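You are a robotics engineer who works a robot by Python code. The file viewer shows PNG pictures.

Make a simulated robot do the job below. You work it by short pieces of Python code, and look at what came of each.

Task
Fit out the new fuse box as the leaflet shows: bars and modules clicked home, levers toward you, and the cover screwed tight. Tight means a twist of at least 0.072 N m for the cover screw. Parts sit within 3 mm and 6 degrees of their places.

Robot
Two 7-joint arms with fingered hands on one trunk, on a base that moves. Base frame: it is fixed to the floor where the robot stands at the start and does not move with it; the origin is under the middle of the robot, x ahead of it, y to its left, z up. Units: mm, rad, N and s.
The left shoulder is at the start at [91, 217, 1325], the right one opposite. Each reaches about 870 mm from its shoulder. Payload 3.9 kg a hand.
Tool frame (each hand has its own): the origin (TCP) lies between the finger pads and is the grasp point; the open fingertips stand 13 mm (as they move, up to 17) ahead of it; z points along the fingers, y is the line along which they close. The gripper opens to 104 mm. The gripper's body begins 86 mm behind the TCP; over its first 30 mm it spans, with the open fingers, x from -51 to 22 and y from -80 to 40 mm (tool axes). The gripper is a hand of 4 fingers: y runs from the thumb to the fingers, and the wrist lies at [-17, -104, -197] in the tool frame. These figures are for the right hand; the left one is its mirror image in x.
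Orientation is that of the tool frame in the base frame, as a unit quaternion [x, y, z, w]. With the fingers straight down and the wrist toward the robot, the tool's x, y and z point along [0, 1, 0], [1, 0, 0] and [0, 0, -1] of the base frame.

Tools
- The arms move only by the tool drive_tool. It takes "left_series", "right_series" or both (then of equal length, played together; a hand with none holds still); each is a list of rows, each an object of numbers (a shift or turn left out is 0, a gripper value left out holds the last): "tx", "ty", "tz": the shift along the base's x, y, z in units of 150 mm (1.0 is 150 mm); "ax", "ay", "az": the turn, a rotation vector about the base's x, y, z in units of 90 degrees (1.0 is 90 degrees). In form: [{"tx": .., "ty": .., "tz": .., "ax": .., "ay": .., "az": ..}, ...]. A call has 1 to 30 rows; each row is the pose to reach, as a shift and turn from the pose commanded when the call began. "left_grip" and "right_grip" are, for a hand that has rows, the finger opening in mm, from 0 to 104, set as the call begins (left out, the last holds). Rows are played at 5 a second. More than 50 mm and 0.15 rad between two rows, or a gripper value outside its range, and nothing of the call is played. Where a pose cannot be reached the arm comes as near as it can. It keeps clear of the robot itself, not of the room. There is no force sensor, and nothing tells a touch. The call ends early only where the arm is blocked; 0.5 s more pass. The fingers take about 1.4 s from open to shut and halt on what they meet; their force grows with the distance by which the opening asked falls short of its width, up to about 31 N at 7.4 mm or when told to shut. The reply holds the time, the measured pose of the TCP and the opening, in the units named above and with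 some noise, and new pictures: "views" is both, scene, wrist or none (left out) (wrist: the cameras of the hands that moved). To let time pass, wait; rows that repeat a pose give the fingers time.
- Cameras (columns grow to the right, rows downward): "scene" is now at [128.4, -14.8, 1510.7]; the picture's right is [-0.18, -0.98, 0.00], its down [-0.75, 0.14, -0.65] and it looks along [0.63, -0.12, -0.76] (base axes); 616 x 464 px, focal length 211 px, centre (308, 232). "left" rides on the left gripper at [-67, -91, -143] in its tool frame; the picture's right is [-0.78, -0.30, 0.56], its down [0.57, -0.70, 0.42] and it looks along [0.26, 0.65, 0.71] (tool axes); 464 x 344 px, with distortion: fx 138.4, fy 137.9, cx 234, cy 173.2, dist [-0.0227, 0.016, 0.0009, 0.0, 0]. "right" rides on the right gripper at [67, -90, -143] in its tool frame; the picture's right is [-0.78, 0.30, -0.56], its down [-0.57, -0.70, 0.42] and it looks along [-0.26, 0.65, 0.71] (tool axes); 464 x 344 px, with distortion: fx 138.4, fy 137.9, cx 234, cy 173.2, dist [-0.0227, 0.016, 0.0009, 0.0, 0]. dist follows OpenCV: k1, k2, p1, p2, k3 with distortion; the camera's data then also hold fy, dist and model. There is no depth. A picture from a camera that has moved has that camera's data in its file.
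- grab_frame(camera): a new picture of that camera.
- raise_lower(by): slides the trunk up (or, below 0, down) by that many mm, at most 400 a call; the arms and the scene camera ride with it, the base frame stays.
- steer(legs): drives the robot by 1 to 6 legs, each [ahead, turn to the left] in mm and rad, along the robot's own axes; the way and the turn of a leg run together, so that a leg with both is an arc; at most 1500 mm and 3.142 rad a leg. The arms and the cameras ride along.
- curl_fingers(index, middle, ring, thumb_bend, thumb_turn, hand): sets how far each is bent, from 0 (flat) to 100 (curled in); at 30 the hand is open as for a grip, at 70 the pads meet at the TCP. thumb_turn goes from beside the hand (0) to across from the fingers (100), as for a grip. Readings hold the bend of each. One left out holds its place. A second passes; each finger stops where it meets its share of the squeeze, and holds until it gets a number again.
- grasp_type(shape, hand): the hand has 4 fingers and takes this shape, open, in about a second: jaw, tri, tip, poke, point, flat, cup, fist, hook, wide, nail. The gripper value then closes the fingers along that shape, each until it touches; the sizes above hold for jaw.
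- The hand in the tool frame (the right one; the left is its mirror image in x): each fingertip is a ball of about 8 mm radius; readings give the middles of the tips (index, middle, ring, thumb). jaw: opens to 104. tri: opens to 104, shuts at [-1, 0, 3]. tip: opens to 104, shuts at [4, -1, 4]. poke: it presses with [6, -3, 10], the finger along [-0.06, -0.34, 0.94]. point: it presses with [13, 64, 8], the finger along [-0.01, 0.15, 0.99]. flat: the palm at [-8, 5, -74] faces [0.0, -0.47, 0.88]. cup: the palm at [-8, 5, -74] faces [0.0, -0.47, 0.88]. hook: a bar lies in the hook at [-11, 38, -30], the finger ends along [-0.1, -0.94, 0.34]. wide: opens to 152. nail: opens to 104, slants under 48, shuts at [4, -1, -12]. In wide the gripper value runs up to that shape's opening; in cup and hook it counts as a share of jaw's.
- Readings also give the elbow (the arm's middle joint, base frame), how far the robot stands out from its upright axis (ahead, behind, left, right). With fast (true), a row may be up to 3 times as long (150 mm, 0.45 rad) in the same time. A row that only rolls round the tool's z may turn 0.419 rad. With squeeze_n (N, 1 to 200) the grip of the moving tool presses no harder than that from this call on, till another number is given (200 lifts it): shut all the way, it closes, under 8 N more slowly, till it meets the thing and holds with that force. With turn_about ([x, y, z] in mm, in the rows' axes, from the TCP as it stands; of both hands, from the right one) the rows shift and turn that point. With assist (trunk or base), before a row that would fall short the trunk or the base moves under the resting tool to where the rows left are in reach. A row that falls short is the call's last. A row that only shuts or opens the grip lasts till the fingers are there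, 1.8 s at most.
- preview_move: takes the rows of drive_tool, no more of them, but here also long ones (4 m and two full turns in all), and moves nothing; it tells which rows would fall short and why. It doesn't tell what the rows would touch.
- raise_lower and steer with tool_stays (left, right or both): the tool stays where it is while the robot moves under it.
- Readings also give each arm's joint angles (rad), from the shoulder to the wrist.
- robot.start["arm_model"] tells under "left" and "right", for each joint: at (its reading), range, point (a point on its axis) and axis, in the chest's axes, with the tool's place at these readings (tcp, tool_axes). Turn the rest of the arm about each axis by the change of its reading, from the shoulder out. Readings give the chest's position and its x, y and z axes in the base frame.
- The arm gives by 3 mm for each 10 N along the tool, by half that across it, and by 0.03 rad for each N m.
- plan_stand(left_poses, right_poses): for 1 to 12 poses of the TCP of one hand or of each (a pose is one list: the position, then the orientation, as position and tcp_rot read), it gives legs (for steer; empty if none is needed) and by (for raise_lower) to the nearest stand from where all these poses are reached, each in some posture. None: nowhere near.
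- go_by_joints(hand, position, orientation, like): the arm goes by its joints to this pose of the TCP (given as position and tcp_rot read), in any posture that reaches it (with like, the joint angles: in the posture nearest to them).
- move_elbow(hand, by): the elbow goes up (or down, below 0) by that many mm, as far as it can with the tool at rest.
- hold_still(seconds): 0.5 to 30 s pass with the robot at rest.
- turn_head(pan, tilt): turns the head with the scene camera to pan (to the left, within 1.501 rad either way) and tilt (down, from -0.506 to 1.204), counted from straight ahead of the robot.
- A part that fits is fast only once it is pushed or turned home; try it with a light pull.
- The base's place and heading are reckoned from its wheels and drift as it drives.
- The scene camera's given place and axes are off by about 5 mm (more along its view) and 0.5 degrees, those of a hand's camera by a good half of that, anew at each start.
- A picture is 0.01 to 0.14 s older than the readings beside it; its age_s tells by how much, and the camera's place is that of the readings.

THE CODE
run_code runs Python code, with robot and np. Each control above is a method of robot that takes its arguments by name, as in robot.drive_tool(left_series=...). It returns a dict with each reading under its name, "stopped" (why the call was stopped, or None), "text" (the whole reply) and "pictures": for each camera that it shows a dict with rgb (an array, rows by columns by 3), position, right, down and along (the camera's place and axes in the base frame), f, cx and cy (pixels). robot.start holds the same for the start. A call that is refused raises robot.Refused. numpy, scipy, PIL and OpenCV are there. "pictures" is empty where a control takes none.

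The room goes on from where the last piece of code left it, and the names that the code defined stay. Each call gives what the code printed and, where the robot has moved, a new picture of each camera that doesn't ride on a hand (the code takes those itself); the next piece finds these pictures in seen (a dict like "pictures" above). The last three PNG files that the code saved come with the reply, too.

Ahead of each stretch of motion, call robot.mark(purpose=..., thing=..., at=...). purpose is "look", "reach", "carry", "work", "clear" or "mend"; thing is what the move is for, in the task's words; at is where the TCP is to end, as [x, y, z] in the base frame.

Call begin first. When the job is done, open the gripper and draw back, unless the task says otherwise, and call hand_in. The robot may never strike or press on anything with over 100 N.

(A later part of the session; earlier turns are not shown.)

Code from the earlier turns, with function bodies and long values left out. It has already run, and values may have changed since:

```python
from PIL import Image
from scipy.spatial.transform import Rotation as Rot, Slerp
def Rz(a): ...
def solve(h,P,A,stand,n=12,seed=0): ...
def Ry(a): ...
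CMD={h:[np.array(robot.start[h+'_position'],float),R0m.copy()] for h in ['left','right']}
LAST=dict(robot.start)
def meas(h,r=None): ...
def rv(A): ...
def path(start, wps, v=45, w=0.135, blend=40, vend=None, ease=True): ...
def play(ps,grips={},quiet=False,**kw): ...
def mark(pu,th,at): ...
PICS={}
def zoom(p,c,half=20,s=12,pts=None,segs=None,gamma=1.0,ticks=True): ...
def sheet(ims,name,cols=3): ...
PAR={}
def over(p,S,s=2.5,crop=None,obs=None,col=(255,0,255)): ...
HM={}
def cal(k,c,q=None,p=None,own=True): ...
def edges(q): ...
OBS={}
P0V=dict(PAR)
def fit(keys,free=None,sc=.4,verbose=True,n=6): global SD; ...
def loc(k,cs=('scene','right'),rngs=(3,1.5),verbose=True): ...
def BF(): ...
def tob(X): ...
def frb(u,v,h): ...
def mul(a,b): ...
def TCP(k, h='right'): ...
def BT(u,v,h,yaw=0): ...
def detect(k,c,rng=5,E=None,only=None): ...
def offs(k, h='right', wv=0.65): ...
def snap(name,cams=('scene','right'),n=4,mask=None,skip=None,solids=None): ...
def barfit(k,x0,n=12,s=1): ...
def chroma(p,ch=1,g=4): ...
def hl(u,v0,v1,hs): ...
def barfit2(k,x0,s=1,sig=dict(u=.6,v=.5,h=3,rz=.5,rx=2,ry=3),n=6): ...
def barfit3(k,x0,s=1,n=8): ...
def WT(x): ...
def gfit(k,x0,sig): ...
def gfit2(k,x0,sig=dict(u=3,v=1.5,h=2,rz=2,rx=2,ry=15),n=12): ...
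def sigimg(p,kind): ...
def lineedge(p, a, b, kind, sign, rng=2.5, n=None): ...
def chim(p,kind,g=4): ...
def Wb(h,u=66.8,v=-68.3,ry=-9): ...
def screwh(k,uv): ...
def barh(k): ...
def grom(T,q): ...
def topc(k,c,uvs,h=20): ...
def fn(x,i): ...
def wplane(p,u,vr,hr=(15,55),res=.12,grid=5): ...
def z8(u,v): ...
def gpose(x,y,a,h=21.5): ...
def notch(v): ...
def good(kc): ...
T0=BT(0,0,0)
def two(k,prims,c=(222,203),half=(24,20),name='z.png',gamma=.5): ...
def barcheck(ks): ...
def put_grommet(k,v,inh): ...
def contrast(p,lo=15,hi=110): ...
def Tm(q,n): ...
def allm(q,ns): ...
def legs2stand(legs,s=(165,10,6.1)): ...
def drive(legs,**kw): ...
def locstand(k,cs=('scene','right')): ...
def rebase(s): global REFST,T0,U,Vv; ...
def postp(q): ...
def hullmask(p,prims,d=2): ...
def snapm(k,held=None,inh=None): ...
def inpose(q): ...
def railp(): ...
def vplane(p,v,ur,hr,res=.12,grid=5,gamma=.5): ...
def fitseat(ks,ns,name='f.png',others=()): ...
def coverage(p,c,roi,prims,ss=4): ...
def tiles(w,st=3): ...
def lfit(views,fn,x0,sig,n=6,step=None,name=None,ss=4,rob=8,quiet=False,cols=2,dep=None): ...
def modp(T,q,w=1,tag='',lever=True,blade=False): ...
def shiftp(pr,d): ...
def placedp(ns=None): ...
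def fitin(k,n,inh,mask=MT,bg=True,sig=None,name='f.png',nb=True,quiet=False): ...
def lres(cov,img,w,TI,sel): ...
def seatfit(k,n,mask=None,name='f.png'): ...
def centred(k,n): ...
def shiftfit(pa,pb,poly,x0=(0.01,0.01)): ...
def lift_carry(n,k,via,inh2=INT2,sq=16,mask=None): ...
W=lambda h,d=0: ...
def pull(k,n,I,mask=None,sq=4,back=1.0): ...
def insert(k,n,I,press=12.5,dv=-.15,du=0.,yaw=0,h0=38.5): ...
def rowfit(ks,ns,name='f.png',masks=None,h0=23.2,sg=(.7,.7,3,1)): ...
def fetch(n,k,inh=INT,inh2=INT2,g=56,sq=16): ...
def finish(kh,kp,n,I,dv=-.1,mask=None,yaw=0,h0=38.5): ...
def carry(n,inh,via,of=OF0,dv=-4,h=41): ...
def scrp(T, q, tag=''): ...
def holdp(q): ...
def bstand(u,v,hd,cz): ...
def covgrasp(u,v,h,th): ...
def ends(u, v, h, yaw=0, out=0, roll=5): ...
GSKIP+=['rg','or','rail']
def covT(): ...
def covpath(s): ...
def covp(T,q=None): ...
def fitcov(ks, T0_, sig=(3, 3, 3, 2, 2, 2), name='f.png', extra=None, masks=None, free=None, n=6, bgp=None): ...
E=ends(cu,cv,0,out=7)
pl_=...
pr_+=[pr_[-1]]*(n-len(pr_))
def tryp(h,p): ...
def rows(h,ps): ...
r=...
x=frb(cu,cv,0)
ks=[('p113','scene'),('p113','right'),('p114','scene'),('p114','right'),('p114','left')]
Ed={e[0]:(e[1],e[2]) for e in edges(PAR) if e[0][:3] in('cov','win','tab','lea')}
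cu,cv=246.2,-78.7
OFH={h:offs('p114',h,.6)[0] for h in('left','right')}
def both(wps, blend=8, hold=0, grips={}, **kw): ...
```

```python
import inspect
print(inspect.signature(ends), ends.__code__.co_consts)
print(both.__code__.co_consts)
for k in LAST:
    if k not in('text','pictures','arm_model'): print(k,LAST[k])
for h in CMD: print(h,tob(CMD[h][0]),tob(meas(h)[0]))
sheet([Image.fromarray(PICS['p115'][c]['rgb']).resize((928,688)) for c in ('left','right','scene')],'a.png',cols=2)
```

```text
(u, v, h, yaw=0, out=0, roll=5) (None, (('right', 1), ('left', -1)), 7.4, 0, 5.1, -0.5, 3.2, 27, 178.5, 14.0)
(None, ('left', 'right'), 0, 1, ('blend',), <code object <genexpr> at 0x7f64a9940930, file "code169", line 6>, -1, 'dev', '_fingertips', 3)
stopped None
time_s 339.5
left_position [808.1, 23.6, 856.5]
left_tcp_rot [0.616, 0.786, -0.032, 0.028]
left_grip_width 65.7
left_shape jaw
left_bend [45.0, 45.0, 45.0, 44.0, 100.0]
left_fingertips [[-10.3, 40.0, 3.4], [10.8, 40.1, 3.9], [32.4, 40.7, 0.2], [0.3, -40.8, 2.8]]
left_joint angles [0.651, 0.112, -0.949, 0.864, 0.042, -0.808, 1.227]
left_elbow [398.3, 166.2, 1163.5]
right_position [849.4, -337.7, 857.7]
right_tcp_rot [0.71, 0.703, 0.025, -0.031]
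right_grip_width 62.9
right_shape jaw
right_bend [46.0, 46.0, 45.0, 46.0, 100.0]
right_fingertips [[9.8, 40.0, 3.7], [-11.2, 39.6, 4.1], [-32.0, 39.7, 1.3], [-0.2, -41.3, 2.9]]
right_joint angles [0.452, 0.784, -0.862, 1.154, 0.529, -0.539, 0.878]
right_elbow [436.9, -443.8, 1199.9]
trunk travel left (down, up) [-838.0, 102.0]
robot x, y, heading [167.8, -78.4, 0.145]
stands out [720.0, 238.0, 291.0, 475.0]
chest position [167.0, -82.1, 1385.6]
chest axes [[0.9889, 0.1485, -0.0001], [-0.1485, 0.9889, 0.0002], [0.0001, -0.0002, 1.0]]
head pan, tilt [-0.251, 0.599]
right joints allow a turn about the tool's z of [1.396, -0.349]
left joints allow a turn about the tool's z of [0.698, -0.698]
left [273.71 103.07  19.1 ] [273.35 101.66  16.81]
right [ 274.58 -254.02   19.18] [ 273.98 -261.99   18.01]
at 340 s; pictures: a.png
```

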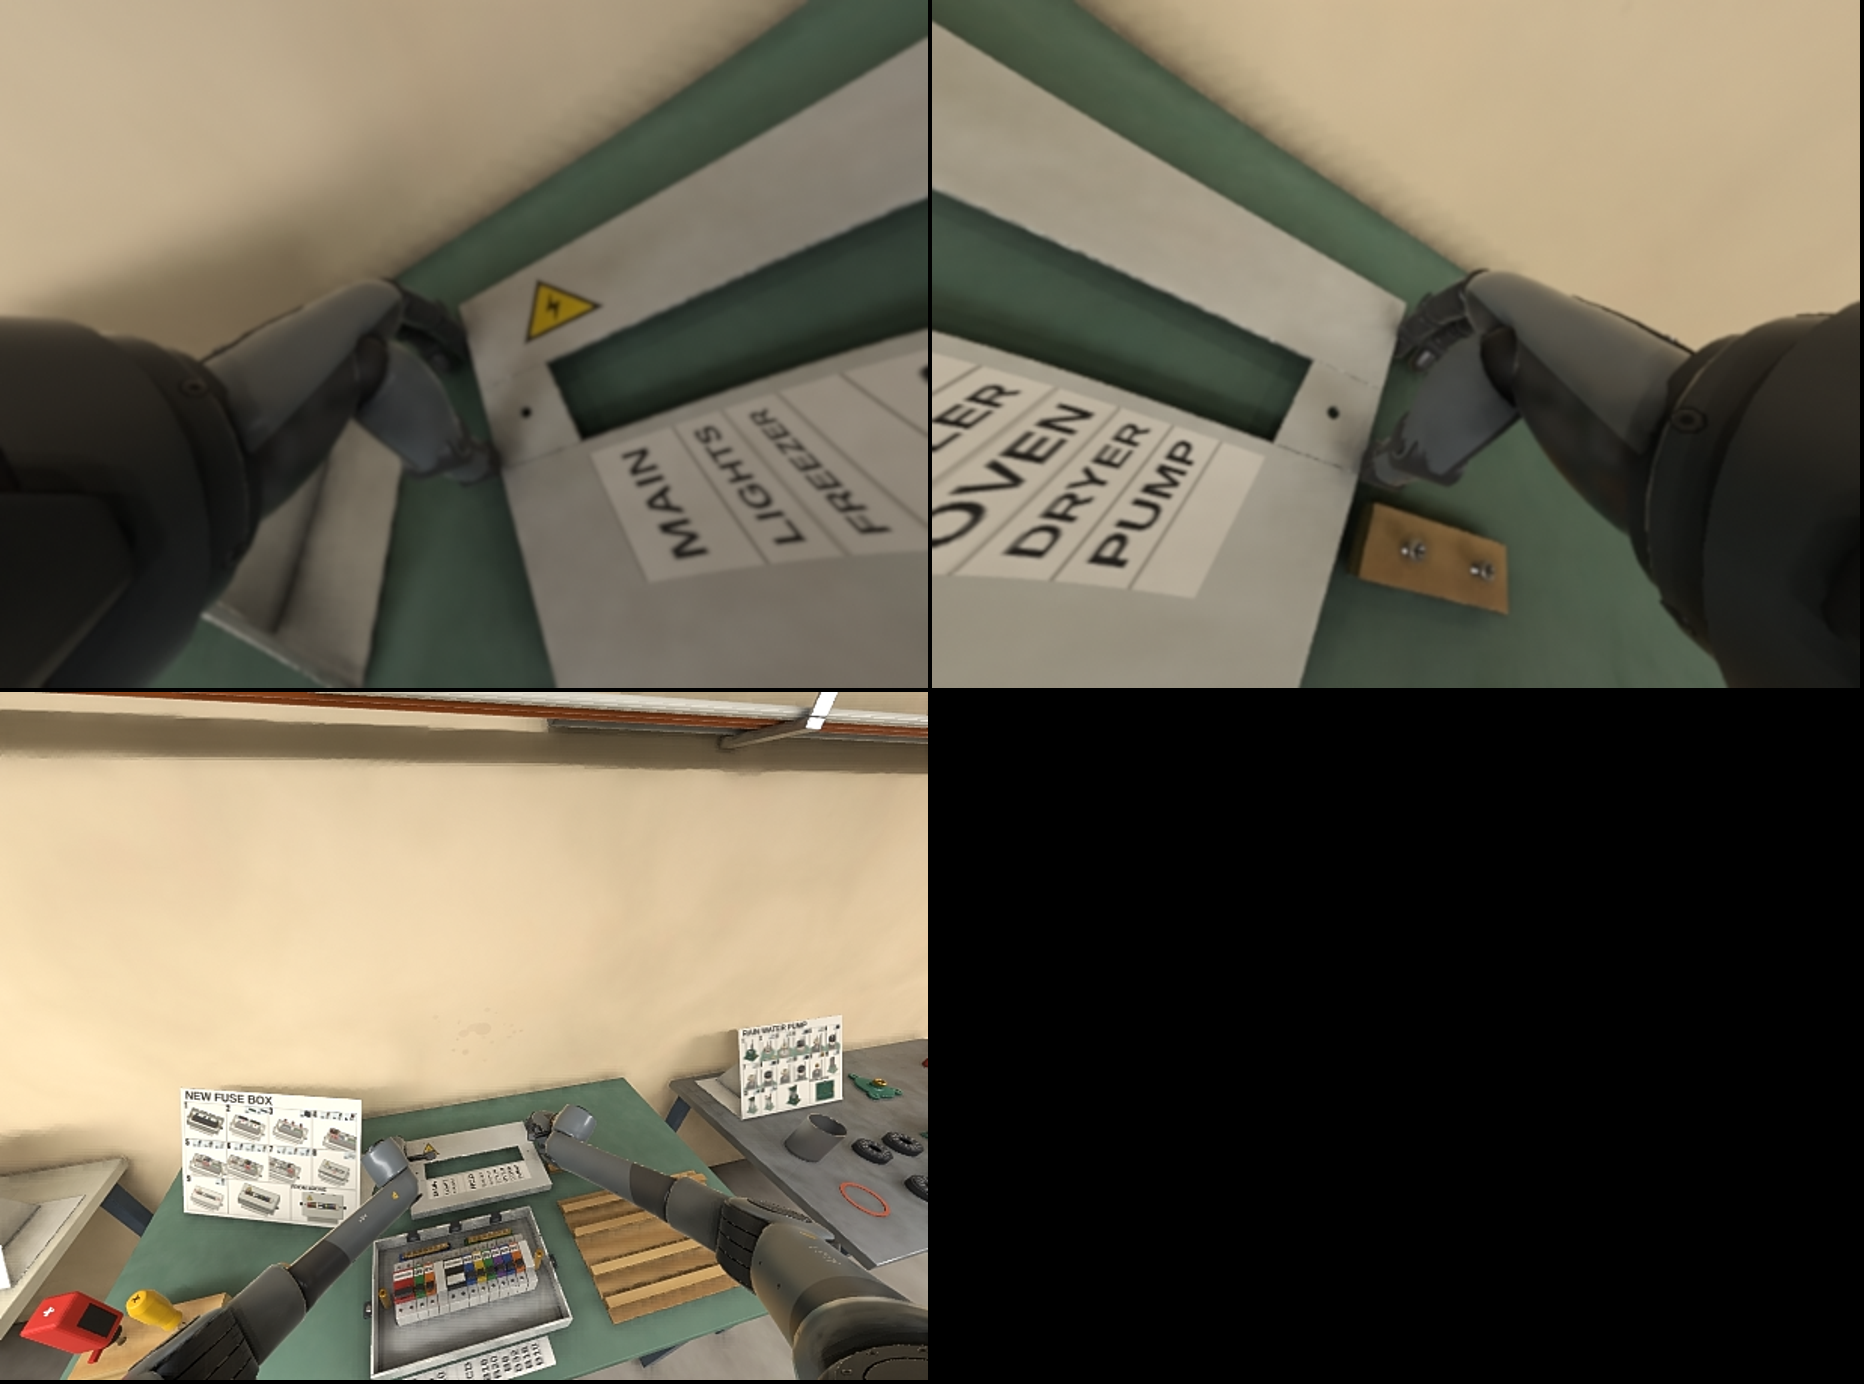

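```python
mark('carry','cover',ends(0,0,70,out=-4.5)['right'][0])
both([(ends(cu,cv,20,out=-4.5),8)])
snap('p116',cams=('scene','right','left'),skip=GSKIP+['cov','win'])
sheet([Image.fromarray(PICS['p116'][c]['rgb']).resize((928,688)) for c in ('left','right')]+[zoom(PICS['p116']['scene'],(320,320),half=70,s=6,ticks=False)],'a.png',cols=2)
```

```text
left t 340.6 pos [807.6  23.9 877.1] err [-0.7  -1.14 -1.69] roterr [ 0.12  0.13 -0.09] grip 63.4 q [0.639, 0.141, -0.929, 0.963, 0.051, -0.874, 1.197] elb [396.8, 175.3, 1164.8]
right t 340.6 pos [ 848.3 -335.5  877.4] err [-0.8  -5.79 -1.47] roterr [-0.26 -0.13  0.41] grip 49.6 q [0.443, 0.826, -0.845, 1.234, 0.536, -0.585, 0.887] elb [436.2, -454.0, 1206.8]
left dev [-0.15  1.34  0.67] [[-9.7, 38.8, 3.9], [-0.4, -41.3, 3.0]]
right dev [ 0.09 -1.6   0.97] [[10.1, 34.7, 3.7], [1.1, -25.6, 1.2]]
at 341 s; pictures: scene, a.png
```

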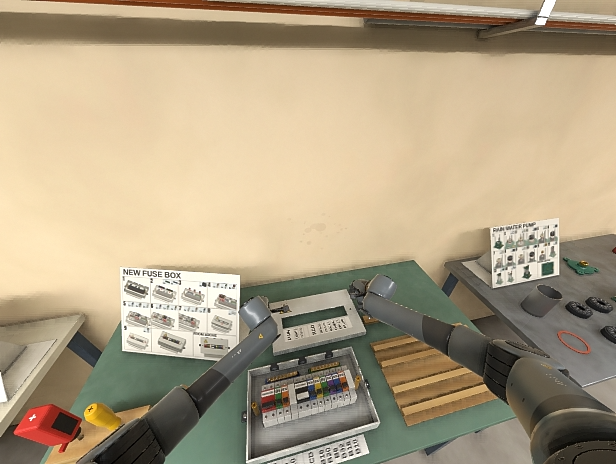

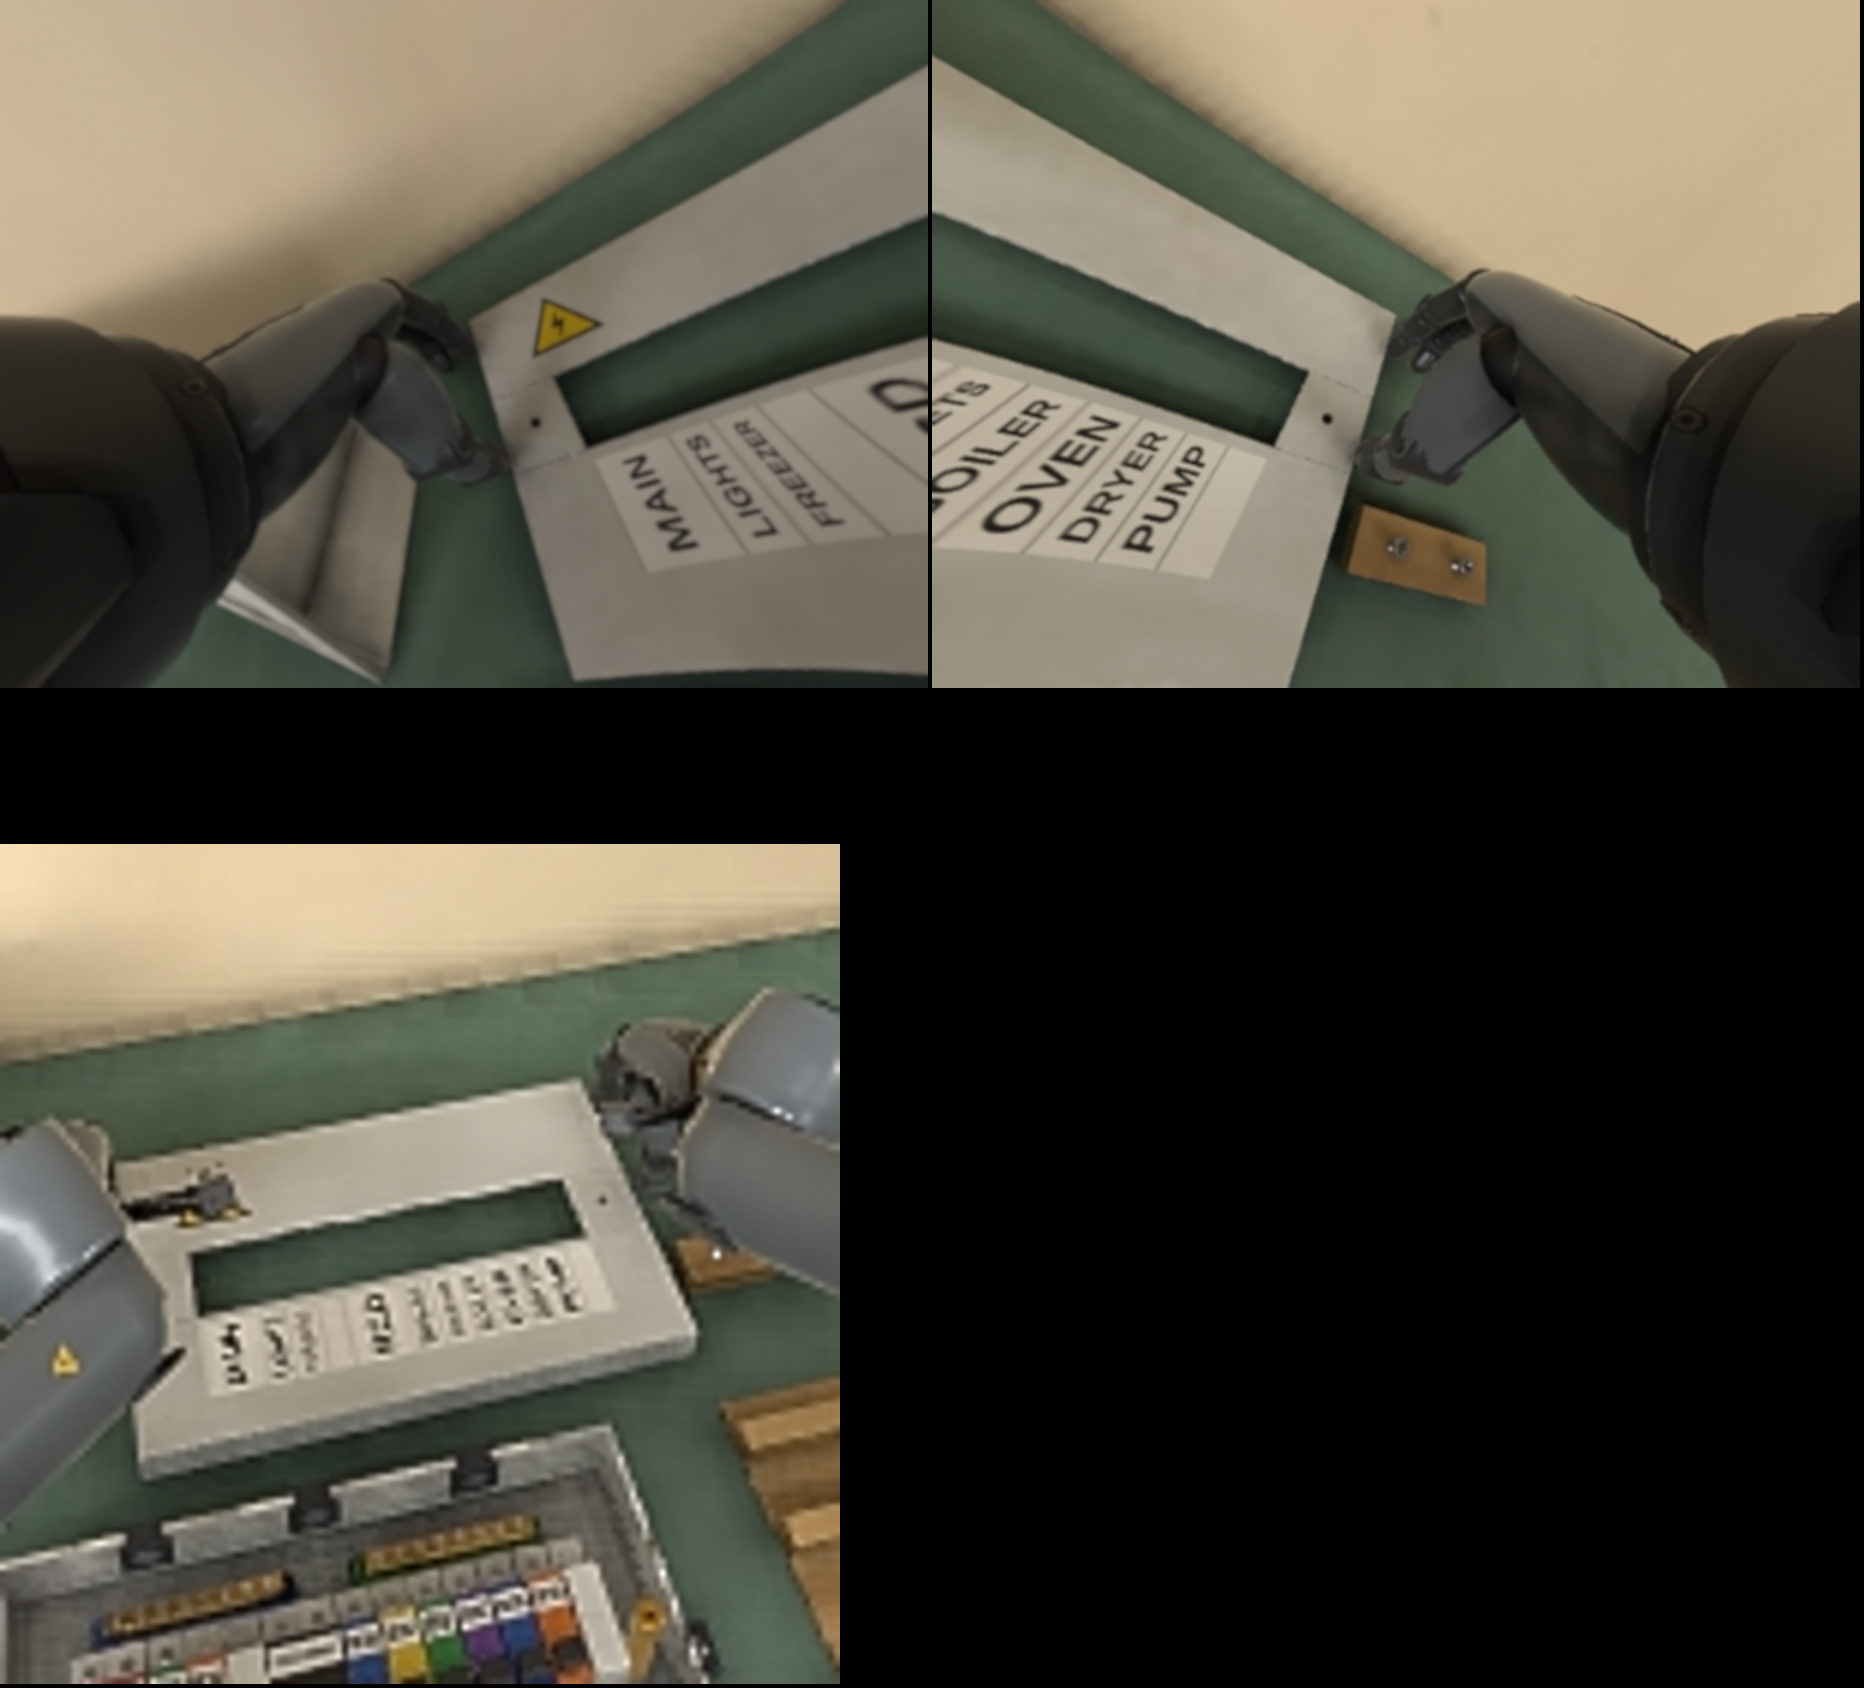

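```python
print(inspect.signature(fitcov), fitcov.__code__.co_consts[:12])
r=fitcov([('p116','right'),('p116','left')],BT(cu,cv,3,0),sig=(4,4,8,3,3,3))
print(r)
for k in LAST:
    if 'finger' in k or 'bend' in k: print(k,LAST[k])
```

```text
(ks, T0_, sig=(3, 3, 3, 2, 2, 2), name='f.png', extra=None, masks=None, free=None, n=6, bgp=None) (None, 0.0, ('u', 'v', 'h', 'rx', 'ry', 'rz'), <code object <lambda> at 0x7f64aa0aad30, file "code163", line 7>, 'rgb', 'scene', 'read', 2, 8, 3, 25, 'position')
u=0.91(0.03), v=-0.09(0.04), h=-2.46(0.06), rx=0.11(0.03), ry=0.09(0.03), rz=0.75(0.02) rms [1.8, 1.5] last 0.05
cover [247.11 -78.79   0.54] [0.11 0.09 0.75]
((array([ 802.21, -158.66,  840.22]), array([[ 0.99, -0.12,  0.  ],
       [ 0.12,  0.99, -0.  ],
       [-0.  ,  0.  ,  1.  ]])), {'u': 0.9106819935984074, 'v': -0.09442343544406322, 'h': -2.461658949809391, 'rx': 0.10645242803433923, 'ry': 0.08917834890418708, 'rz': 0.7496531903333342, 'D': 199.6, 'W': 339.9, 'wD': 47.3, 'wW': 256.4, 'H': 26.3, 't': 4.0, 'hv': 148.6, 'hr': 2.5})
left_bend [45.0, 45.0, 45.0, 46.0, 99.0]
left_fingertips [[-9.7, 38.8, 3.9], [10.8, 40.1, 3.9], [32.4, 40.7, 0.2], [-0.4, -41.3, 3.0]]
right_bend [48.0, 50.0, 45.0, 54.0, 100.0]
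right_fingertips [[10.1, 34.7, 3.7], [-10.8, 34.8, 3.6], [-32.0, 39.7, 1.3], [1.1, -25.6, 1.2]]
at 341 s; pictures: f.png
```

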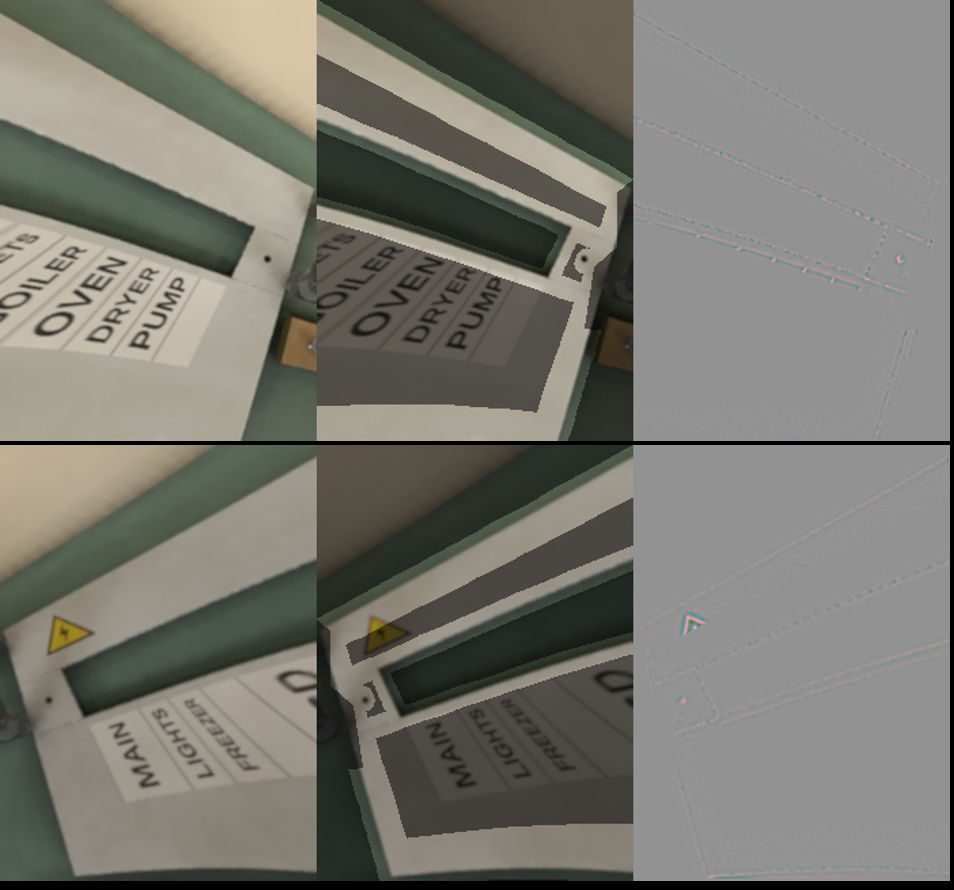

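```python
print(PICS['p115'].keys())
for k in ['p109','p110','p111','p112','p113','p114','p115','p116']:
    r=PICS[k]['read']
    for h in ('right','left'):
        if h=='left' and k<'p114': continue
        P,A=meas(h,r); c=PICS[k]['cmd'][h] if 'cmd' in PICS[k] else None
        Rb=Rz(PAR['yaw']) if 'yaw' in PAR else np.eye(3)
        print(k,h,'t',r['time_s'],'pos',tob(P).round(1),'err',(tob(P)-tob(c[0])).round(2),'rot',np.degrees(rv(A@c[1].T)).round(2),'g',r[h+'_grip_width'],r[h+'_bend'])
        tips=np.array(r[h+'_fingertips'])
        if k>='p114': print('    tips',[tob(P+A@t).round(1) for t in tips[[0,3]]])
print([k for k in PAR if not k.startswith('p') or len(k)<4])
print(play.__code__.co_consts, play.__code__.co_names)
```

```text
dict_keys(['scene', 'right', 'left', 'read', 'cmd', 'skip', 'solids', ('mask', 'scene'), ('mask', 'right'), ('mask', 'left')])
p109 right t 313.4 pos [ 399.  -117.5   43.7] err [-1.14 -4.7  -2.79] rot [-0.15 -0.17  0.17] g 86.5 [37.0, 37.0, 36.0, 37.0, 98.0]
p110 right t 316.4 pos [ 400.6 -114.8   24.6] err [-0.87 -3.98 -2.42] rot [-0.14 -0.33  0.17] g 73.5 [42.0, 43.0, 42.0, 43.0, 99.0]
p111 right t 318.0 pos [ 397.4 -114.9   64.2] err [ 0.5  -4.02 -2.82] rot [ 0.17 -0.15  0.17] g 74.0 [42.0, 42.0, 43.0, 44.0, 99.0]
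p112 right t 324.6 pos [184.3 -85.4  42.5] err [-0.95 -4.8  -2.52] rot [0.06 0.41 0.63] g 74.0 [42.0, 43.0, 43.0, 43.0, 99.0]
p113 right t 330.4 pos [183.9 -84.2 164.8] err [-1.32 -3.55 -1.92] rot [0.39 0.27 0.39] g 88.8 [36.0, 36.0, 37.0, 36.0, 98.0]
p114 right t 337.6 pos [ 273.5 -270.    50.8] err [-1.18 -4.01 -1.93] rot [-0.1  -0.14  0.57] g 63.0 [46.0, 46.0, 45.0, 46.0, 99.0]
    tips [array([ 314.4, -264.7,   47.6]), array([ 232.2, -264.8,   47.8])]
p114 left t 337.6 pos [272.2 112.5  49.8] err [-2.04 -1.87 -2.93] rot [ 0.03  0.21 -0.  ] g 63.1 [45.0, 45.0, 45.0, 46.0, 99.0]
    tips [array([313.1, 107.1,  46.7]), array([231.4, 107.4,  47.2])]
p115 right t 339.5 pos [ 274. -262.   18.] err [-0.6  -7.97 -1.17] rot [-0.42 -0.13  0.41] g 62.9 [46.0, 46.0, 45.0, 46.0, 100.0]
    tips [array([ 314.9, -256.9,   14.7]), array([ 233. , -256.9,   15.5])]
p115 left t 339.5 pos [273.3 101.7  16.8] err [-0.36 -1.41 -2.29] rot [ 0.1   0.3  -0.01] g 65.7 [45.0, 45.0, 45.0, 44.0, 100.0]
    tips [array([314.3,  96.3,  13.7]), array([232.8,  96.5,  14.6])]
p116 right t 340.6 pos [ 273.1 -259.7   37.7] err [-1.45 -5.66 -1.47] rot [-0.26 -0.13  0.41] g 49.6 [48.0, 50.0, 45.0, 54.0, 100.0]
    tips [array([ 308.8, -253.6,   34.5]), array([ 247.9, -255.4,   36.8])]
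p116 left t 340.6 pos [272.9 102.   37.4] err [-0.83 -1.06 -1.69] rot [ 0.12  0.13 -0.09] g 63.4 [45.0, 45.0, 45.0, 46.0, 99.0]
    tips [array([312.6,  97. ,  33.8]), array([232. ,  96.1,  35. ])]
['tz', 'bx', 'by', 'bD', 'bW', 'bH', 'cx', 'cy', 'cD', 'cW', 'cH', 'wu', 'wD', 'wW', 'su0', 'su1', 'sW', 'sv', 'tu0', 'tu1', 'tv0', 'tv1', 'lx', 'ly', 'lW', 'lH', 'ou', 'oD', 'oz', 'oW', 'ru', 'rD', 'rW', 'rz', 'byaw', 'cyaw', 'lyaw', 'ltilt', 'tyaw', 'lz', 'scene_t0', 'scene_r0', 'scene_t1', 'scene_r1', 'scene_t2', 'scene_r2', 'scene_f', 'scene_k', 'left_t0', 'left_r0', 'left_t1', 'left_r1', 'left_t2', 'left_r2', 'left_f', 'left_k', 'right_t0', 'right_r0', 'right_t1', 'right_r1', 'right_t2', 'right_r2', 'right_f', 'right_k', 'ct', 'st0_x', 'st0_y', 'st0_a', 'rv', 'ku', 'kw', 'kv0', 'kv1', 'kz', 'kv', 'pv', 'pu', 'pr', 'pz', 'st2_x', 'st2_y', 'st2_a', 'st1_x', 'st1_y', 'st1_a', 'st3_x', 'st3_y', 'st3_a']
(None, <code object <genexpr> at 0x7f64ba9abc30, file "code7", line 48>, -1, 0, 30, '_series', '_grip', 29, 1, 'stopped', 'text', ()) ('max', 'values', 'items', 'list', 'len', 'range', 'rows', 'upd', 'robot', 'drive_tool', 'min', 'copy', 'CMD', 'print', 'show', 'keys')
at 341 s; pictures: none, as the robot has not moved
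```

```python
def ends2(u,v,h,yaw=0,out=0,t=30,hc=13.0,du=0):
    Tc=BT(u,v,h,yaw); o={}
    c,s=np.cos(np.radians(t)),np.sin(np.radians(t))
    for hd,sg in (('right',-1),('left',1)):
        y=np.array([0,sg*c,-s]); z=np.array([0,-sg*s,-c]); A=np.stack([np.cross(y,z),y,z],1)
        A=Rz(sg*-2.0)@A
        tips=np.array([[12,59.3,3.4],[-11,60,4.2],[-35,59.3,-0.3]])*[-sg,1,1]
        m=(A@tips.T).T
        P=np.array([du,sg*(178+out),hc+1])-m.mean(0)
        o[hd]=mul(Tc,(P,A))
        o[hd+'_t']=m+P
    globals()['_tips']={k:o.pop(k) for k in ('right_t','left_t')}
    return o
e=ends2(247,-78.8,0,0.7)
print(_tips)
for h in e: print(h,tob(e[h][0]), tob(e[h][0]+e[h][1]@np.array([-17 if h=='right' else 17,-104,-197])))
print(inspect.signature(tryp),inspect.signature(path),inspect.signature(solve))
for h in ('right','left'):
    for nm,wp in (('pick',[ends2(247,-78.8,40,0.7,out=8)[h],ends2(247,-78.8,0,0.7,out=0)[h]]),('place',[ends2(247,-78.8,40,0.7,out=8)[h],ends2(200,-70,100)[h],ends2(0,0,100)[h],ends2(0,0,45)[h]])):
        p=path(CMD[h],wp)
        print(h,nm,len(p)); tryp(h,p)
```

```text
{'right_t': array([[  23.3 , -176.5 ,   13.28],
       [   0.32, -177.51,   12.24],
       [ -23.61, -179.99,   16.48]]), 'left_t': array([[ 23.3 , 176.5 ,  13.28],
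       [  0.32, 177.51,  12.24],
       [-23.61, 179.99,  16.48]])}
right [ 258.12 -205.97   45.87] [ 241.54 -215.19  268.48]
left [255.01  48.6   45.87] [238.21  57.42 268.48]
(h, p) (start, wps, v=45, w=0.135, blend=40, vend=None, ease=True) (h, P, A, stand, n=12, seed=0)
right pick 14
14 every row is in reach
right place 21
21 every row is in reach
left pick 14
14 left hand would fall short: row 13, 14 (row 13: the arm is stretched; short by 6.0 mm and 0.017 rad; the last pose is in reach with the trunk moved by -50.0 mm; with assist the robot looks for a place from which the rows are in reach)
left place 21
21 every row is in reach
at 341 s; pictures: scene
```

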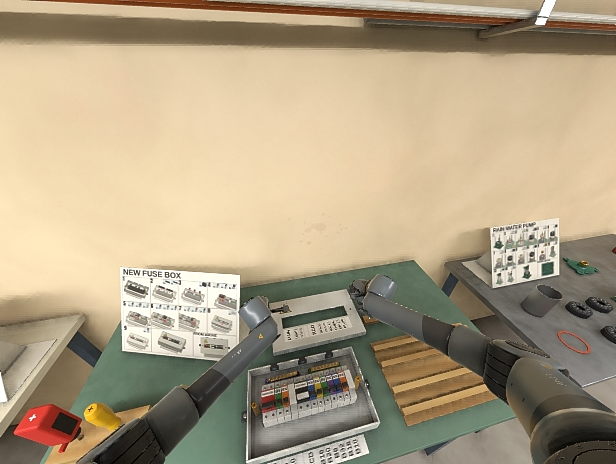

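```python
def ends2(u,v,h,yaw=0,out=0,t=30,hc=13.5,du=5,pitch=10):
    Tc=BT(u,v,h,yaw); o={}
    c,s=np.cos(np.radians(t)),np.sin(np.radians(t))
    for hd,sg in (('right',-1),('left',1)):
        y=np.array([0,sg*c,-s]); z=np.array([0,-sg*s,-c]); A=np.stack([np.cross(y,z),y,z],1)
        A=Rz(sg*2.0)@Ry(-pitch)@A
        tips=np.array([[12,59.3,3.4],[-11,60,4.2],[-35,59.3,-0.3]])*[-sg,1,1]
        m=(A@tips.T).T
        P=np.array([du,sg*(178+out),hc+1])-m.mean(0)
        o[hd]=mul(Tc,(P,A))
        o[hd+'_t']=np.r_[m+P,[A@np.array([0,-60,1.3])+P]]
    globals()['_tips']={k:o.pop(k) for k in ('right_t','left_t')}
    return o
e=ends2(247,-78.8,0,0.7)
print(_tips)
for h in e: print(h,tob(e[h][0]), tob(e[h][0]+e[h][1]@np.array([-17 if h=='right' else 17,-104,-197])))
PP={}
for h in ('right','left'):
    up=ends(247,-78.8,45,out=0)[h]
    for nm,wp in (('pick',[up,ends2(247,-78.8,35,0.7,out=8)[h],ends2(247,-78.8,0,0.7,out=7)[h],ends2(247,-78.8,0,0.7,out=-7)[h]]),('place',[ends2(247,-78.8,40,0.7,out=8)[h],ends2(200,-70,100)[h],ends2(0,0,100)[h],ends2(0,0,45)[h]])):
        p=path(CMD[h],wp,blend=8); PP[h,nm]=p
        print(h,nm,len(p)); tryp(h,p)
for a,b in zip(PP['right','pick'],PP['left','pick']):
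    f=lambda T,x:tob(T[0]+T[1]@np.array(x)).round(0)
    print('cam',f(a,[67,-90,-143]),f(b,[-67,-91,-143]),'Lfing',f(b,[35,70,0]),'Lbody',f(b,[51,60,-70]),f(b,[-25,60,-70]),'thumb',f(b,[0,-60,1]))
```

```text
{'right_t': array([[  28.11, -178.12,   17.84],
       [   5.65, -177.54,   12.82],
       [ -18.76, -178.34,   12.84],
       [   9.2 ,  -75.13,   76.29]]), 'left_t': array([[ 28.11, 178.12,  17.84],
       [  5.65, 177.54,  12.82],
       [-18.76, 178.34,  12.84],
       [  9.2 ,  75.13,  76.29]])}
right [ 260.94 -206.53   47.86] [ 205.37 -213.7   264.13]
left [257.82  49.23  47.86] [202.08  55.04 264.13]
right pick 14
14 every row is in reach
right place 20
20 every row is in reach
left pick 14
14 every row is in reach
left place 20
20 every row is in reach
cam [ 195. -196.  212.] [194.  38. 212.] Lfing [337. 149.  58.] Lbody [325. 170. 126.] [337.  96. 133.] thumb [214.  95.  62.]
cam [ 205. -190.  218.] [205.  32. 219.] Lfing [330. 152.  56.] Lbody [317. 174. 124.] [338. 102. 133.] thumb [214.  84.  66.]
cam [ 216. -185.  225.] [215.  27. 225.] Lfing [322. 154.  54.] Lbody [308. 178. 121.] [337. 109. 133.] thumb [215.  73.  70.]
cam [ 227. -182.  231.] [225.  24. 230.] Lfing [313. 155.  52.] Lbody [298. 180. 119.] [335. 115. 133.] thumb [217.  64.  74.]
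cam [ 238. -180.  236.] [236.  22. 236.] Lfing [304. 155.  51.] Lbody [287. 180. 116.] [332. 121. 132.] thumb [220.  54.  78.]
cam [ 248. -180.  241.] [246.  22. 241.] Lfing [294. 154.  49.] Lbody [276. 180. 114.] [328. 127. 131.] thumb [223.  45.  83.]
cam [ 258. -181.  245.] [256.  23. 246.] Lfing [284. 151.  47.] Lbody [264. 178. 112.] [322. 132. 129.] thumb [227.  36.  87.]
cam [ 268. -183.  249.] [265.  25. 250.] Lfing [273. 148.  46.] Lbody [252. 174. 110.] [315. 137. 127.] thumb [231.  28.  92.]
cam [ 276. -187.  253.] [274.  29. 253.] Lfing [262. 143.  44.] Lbody [239. 170. 108.] [307. 140. 125.] thumb [236.  22.  96.]
cam [ 284. -192.  256.] [281.  35. 256.] Lfing [252. 137.  43.] Lbody [227. 163. 106.] [299. 143. 123.] thumb [241.  16. 101.]
cam [ 290. -198.  258.] [287.  40. 259.] Lfing [242. 130.  43.] Lbody [216. 156. 105.] [290. 145. 121.] thumb [246.  11. 105.]
cam [ 296. -205.  260.] [292.  47. 260.] Lfing [232. 122.  42.] Lbody [205. 147. 104.] [279. 145. 119.] thumb [252.   7. 109.]
cam [ 298. -208.  243.] [295.  51. 244.] Lfing [227. 116.  25.] Lbody [198. 141.  87.] [273. 145. 100.] thumb [255.   4.  94.]
cam [ 298. -194.  226.] [295.  37. 226.] Lfing [227. 101.   7.] Lbody [198. 126.  69.] [273. 130.  82.] thumb [255. -10.  77.]
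at 341 s; pictures: scene
```

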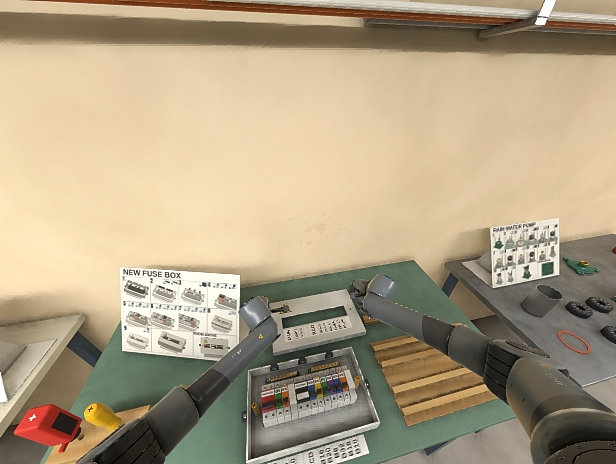

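```python
up=ends(247,-78.8,42,out=-2); e1=ends2(247,-78.8,32,0.7,out=7); e2=ends2(247,-78.8,0,0.7,out=7)
mid={}
for h in up:
    f=0.8 if h=='left' else 0.45
    A=Rot.from_rotvec(0.35*rv(e1[h][1]@up[h][1].T)).as_matrix()@up[h][1]
    P=up[h][0]+(e1[h][0]-up[h][0])*f; mid[h]=(P,A)
p=path(CMD['left'],[up['left'],mid['left'],e1['left'],e2['left']],blend=8)
f=lambda T,x:tob(T[0]+T[1]@np.array(x)).round(0)
print(max(f(b,[51,60,-70])[1] for b in p))
mark('mend','cover',e2['right'][0])
both([(up,20),(mid,40),(e1,40),(e2,14)],grips={'left':104,'right':104},squeeze_n=200)
snap('p117',cams=('scene','right','left'),skip=GSKIP)
sheet([Image.fromarray(PICS['p117'][c]['rgb']).resize((928,688)) for c in ('left','right')]+[zoom(PICS['p117']['scene'],(320,320),half=90,s=5,ticks=False)],'a.png',cols=2)
```

```text
167.0
left t 344.4 pos [796.6 -24.  888. ] err [-1.46 -3.15 -1.9 ] roterr [-0.08 -0.04  0.11] grip 95.8 q [0.846, -0.035, -0.93, 0.742, 0.471, -1.285, 2.478] elb [435.2, 118.9, 1201.8]
right t 344.4 pos [ 833.1 -291.   887.2] err [ 0.92 -4.22 -2.79] roterr [-0.09 -0.02  0.76] grip 95.3 q [0.463, 0.543, -0.527, 1.192, 0.518, -1.29, 2.014] elb [444.3, -388.1, 1172.4]
left dev [-1.13 -0.58  0.46] [[-11.9, 55.9, 3.6], [-0.9, -59.8, 1.2]]
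right dev [ 1.98 -0.23 -0.34] [[11.8, 57.2, 3.9], [0.1, -59.3, 0.0]]
at 348 s; pictures: scene, a.png
```

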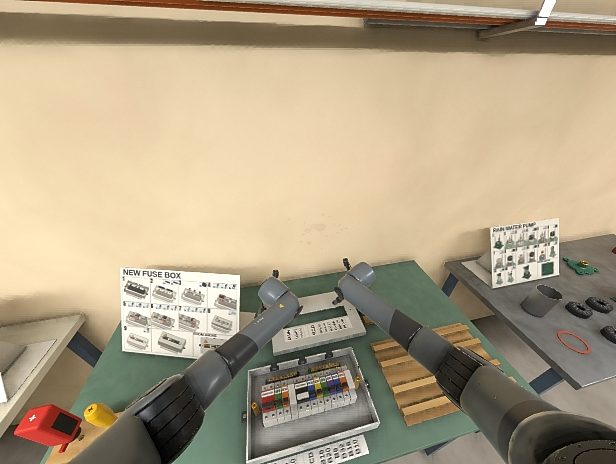

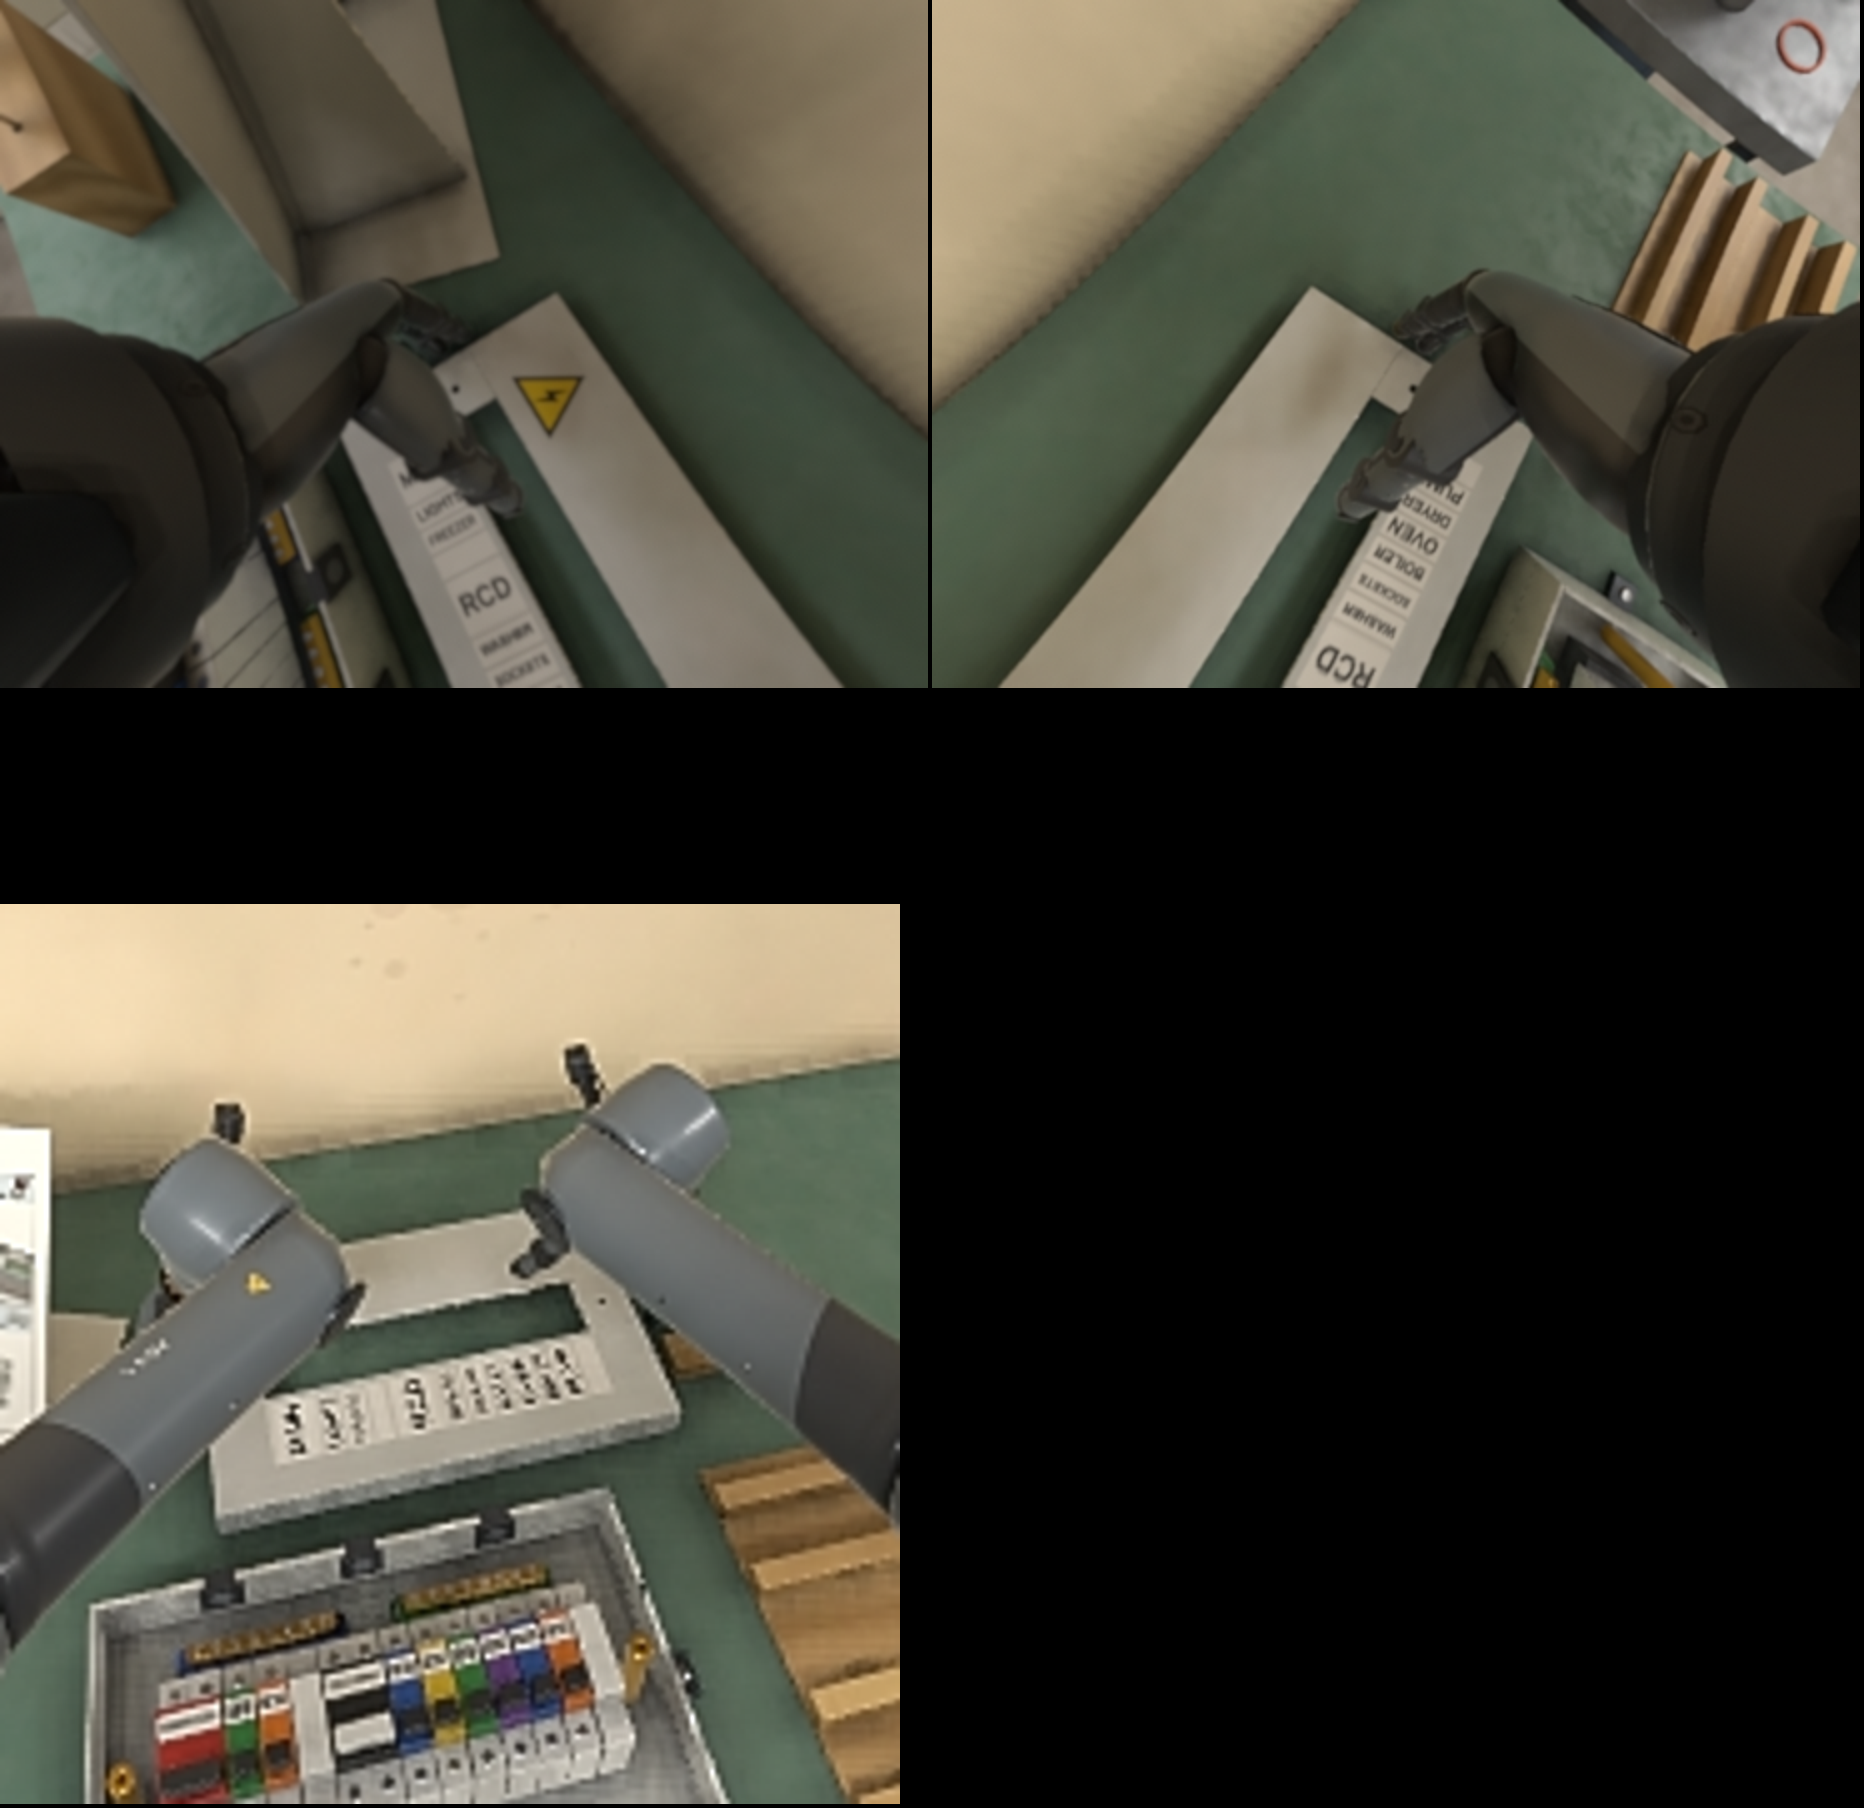

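```python
def tipsb(h,r=None):
    r=r or LAST; P,A=meas(h,r); return np.array([tob(P+A@np.array(t)) for t in r[h+'_fingertips']])
r=PICS['p117']['read']
for h in ('left','right'): print(h,r[h+'_grip_width'],r[h+'_bend'],r[h+'_fingertips']); print(tipsb(h,r).round(1))
g=robot.grab_frame(camera='left'); print(g.keys())
for h in ('left','right'):
    print(h,g.get(h+'_grip_width'),g.get(h+'_fingertips'))
print(HM.keys())
rr=fitcov([('p117','right'),('p117','left'),('p117','scene')],BT(247.1,-78.8,0,0.7),sig=(2,2,2,1,1,1))
```

```text
left 95.8 [32.0, 30.0, 30.0, 35.0, 97.0] [[-11.9, 55.9, 3.6], [11.3, 60.6, 4.1], [34.4, 60.0, 0.9], [-0.9, -59.8, 1.2]]
[[271.4 103.   19.7]
 [248.9 105.7  12.9]
 [225.6 105.6  11.9]
 [255.    3.2  77. ]]
right 95.3 [31.0, 30.0, 30.0, 36.0, 98.0] [[11.8, 57.2, 3.9], [-11.3, 58.5, 3.8], [-34.7, 59.4, 1.4], [0.1, -59.3, 0.0]]
[[ 279.7 -261.6   18.2]
 [ 257.1 -262.5   13.6]
 [ 233.7 -264.3   11.1]
 [ 258.4 -162.3   76.6]]
dict_keys(['stopped', 'text', 'taken', 'pictures'])
left None None
right None None
dict_keys(['right', 'left'])
u=0.42(0.02), v=-1.49(0.08), h=-0.46(0.04), rx=0.09(0.03), ry=-0.35(0.03), rz=0.29(0.02) rms [3.7, 2.6, 14.7] last 0.03
cover [247.52 -80.29  -0.46] [ 0.09 -0.35  0.99]
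at 350 s; pictures: f.png
```

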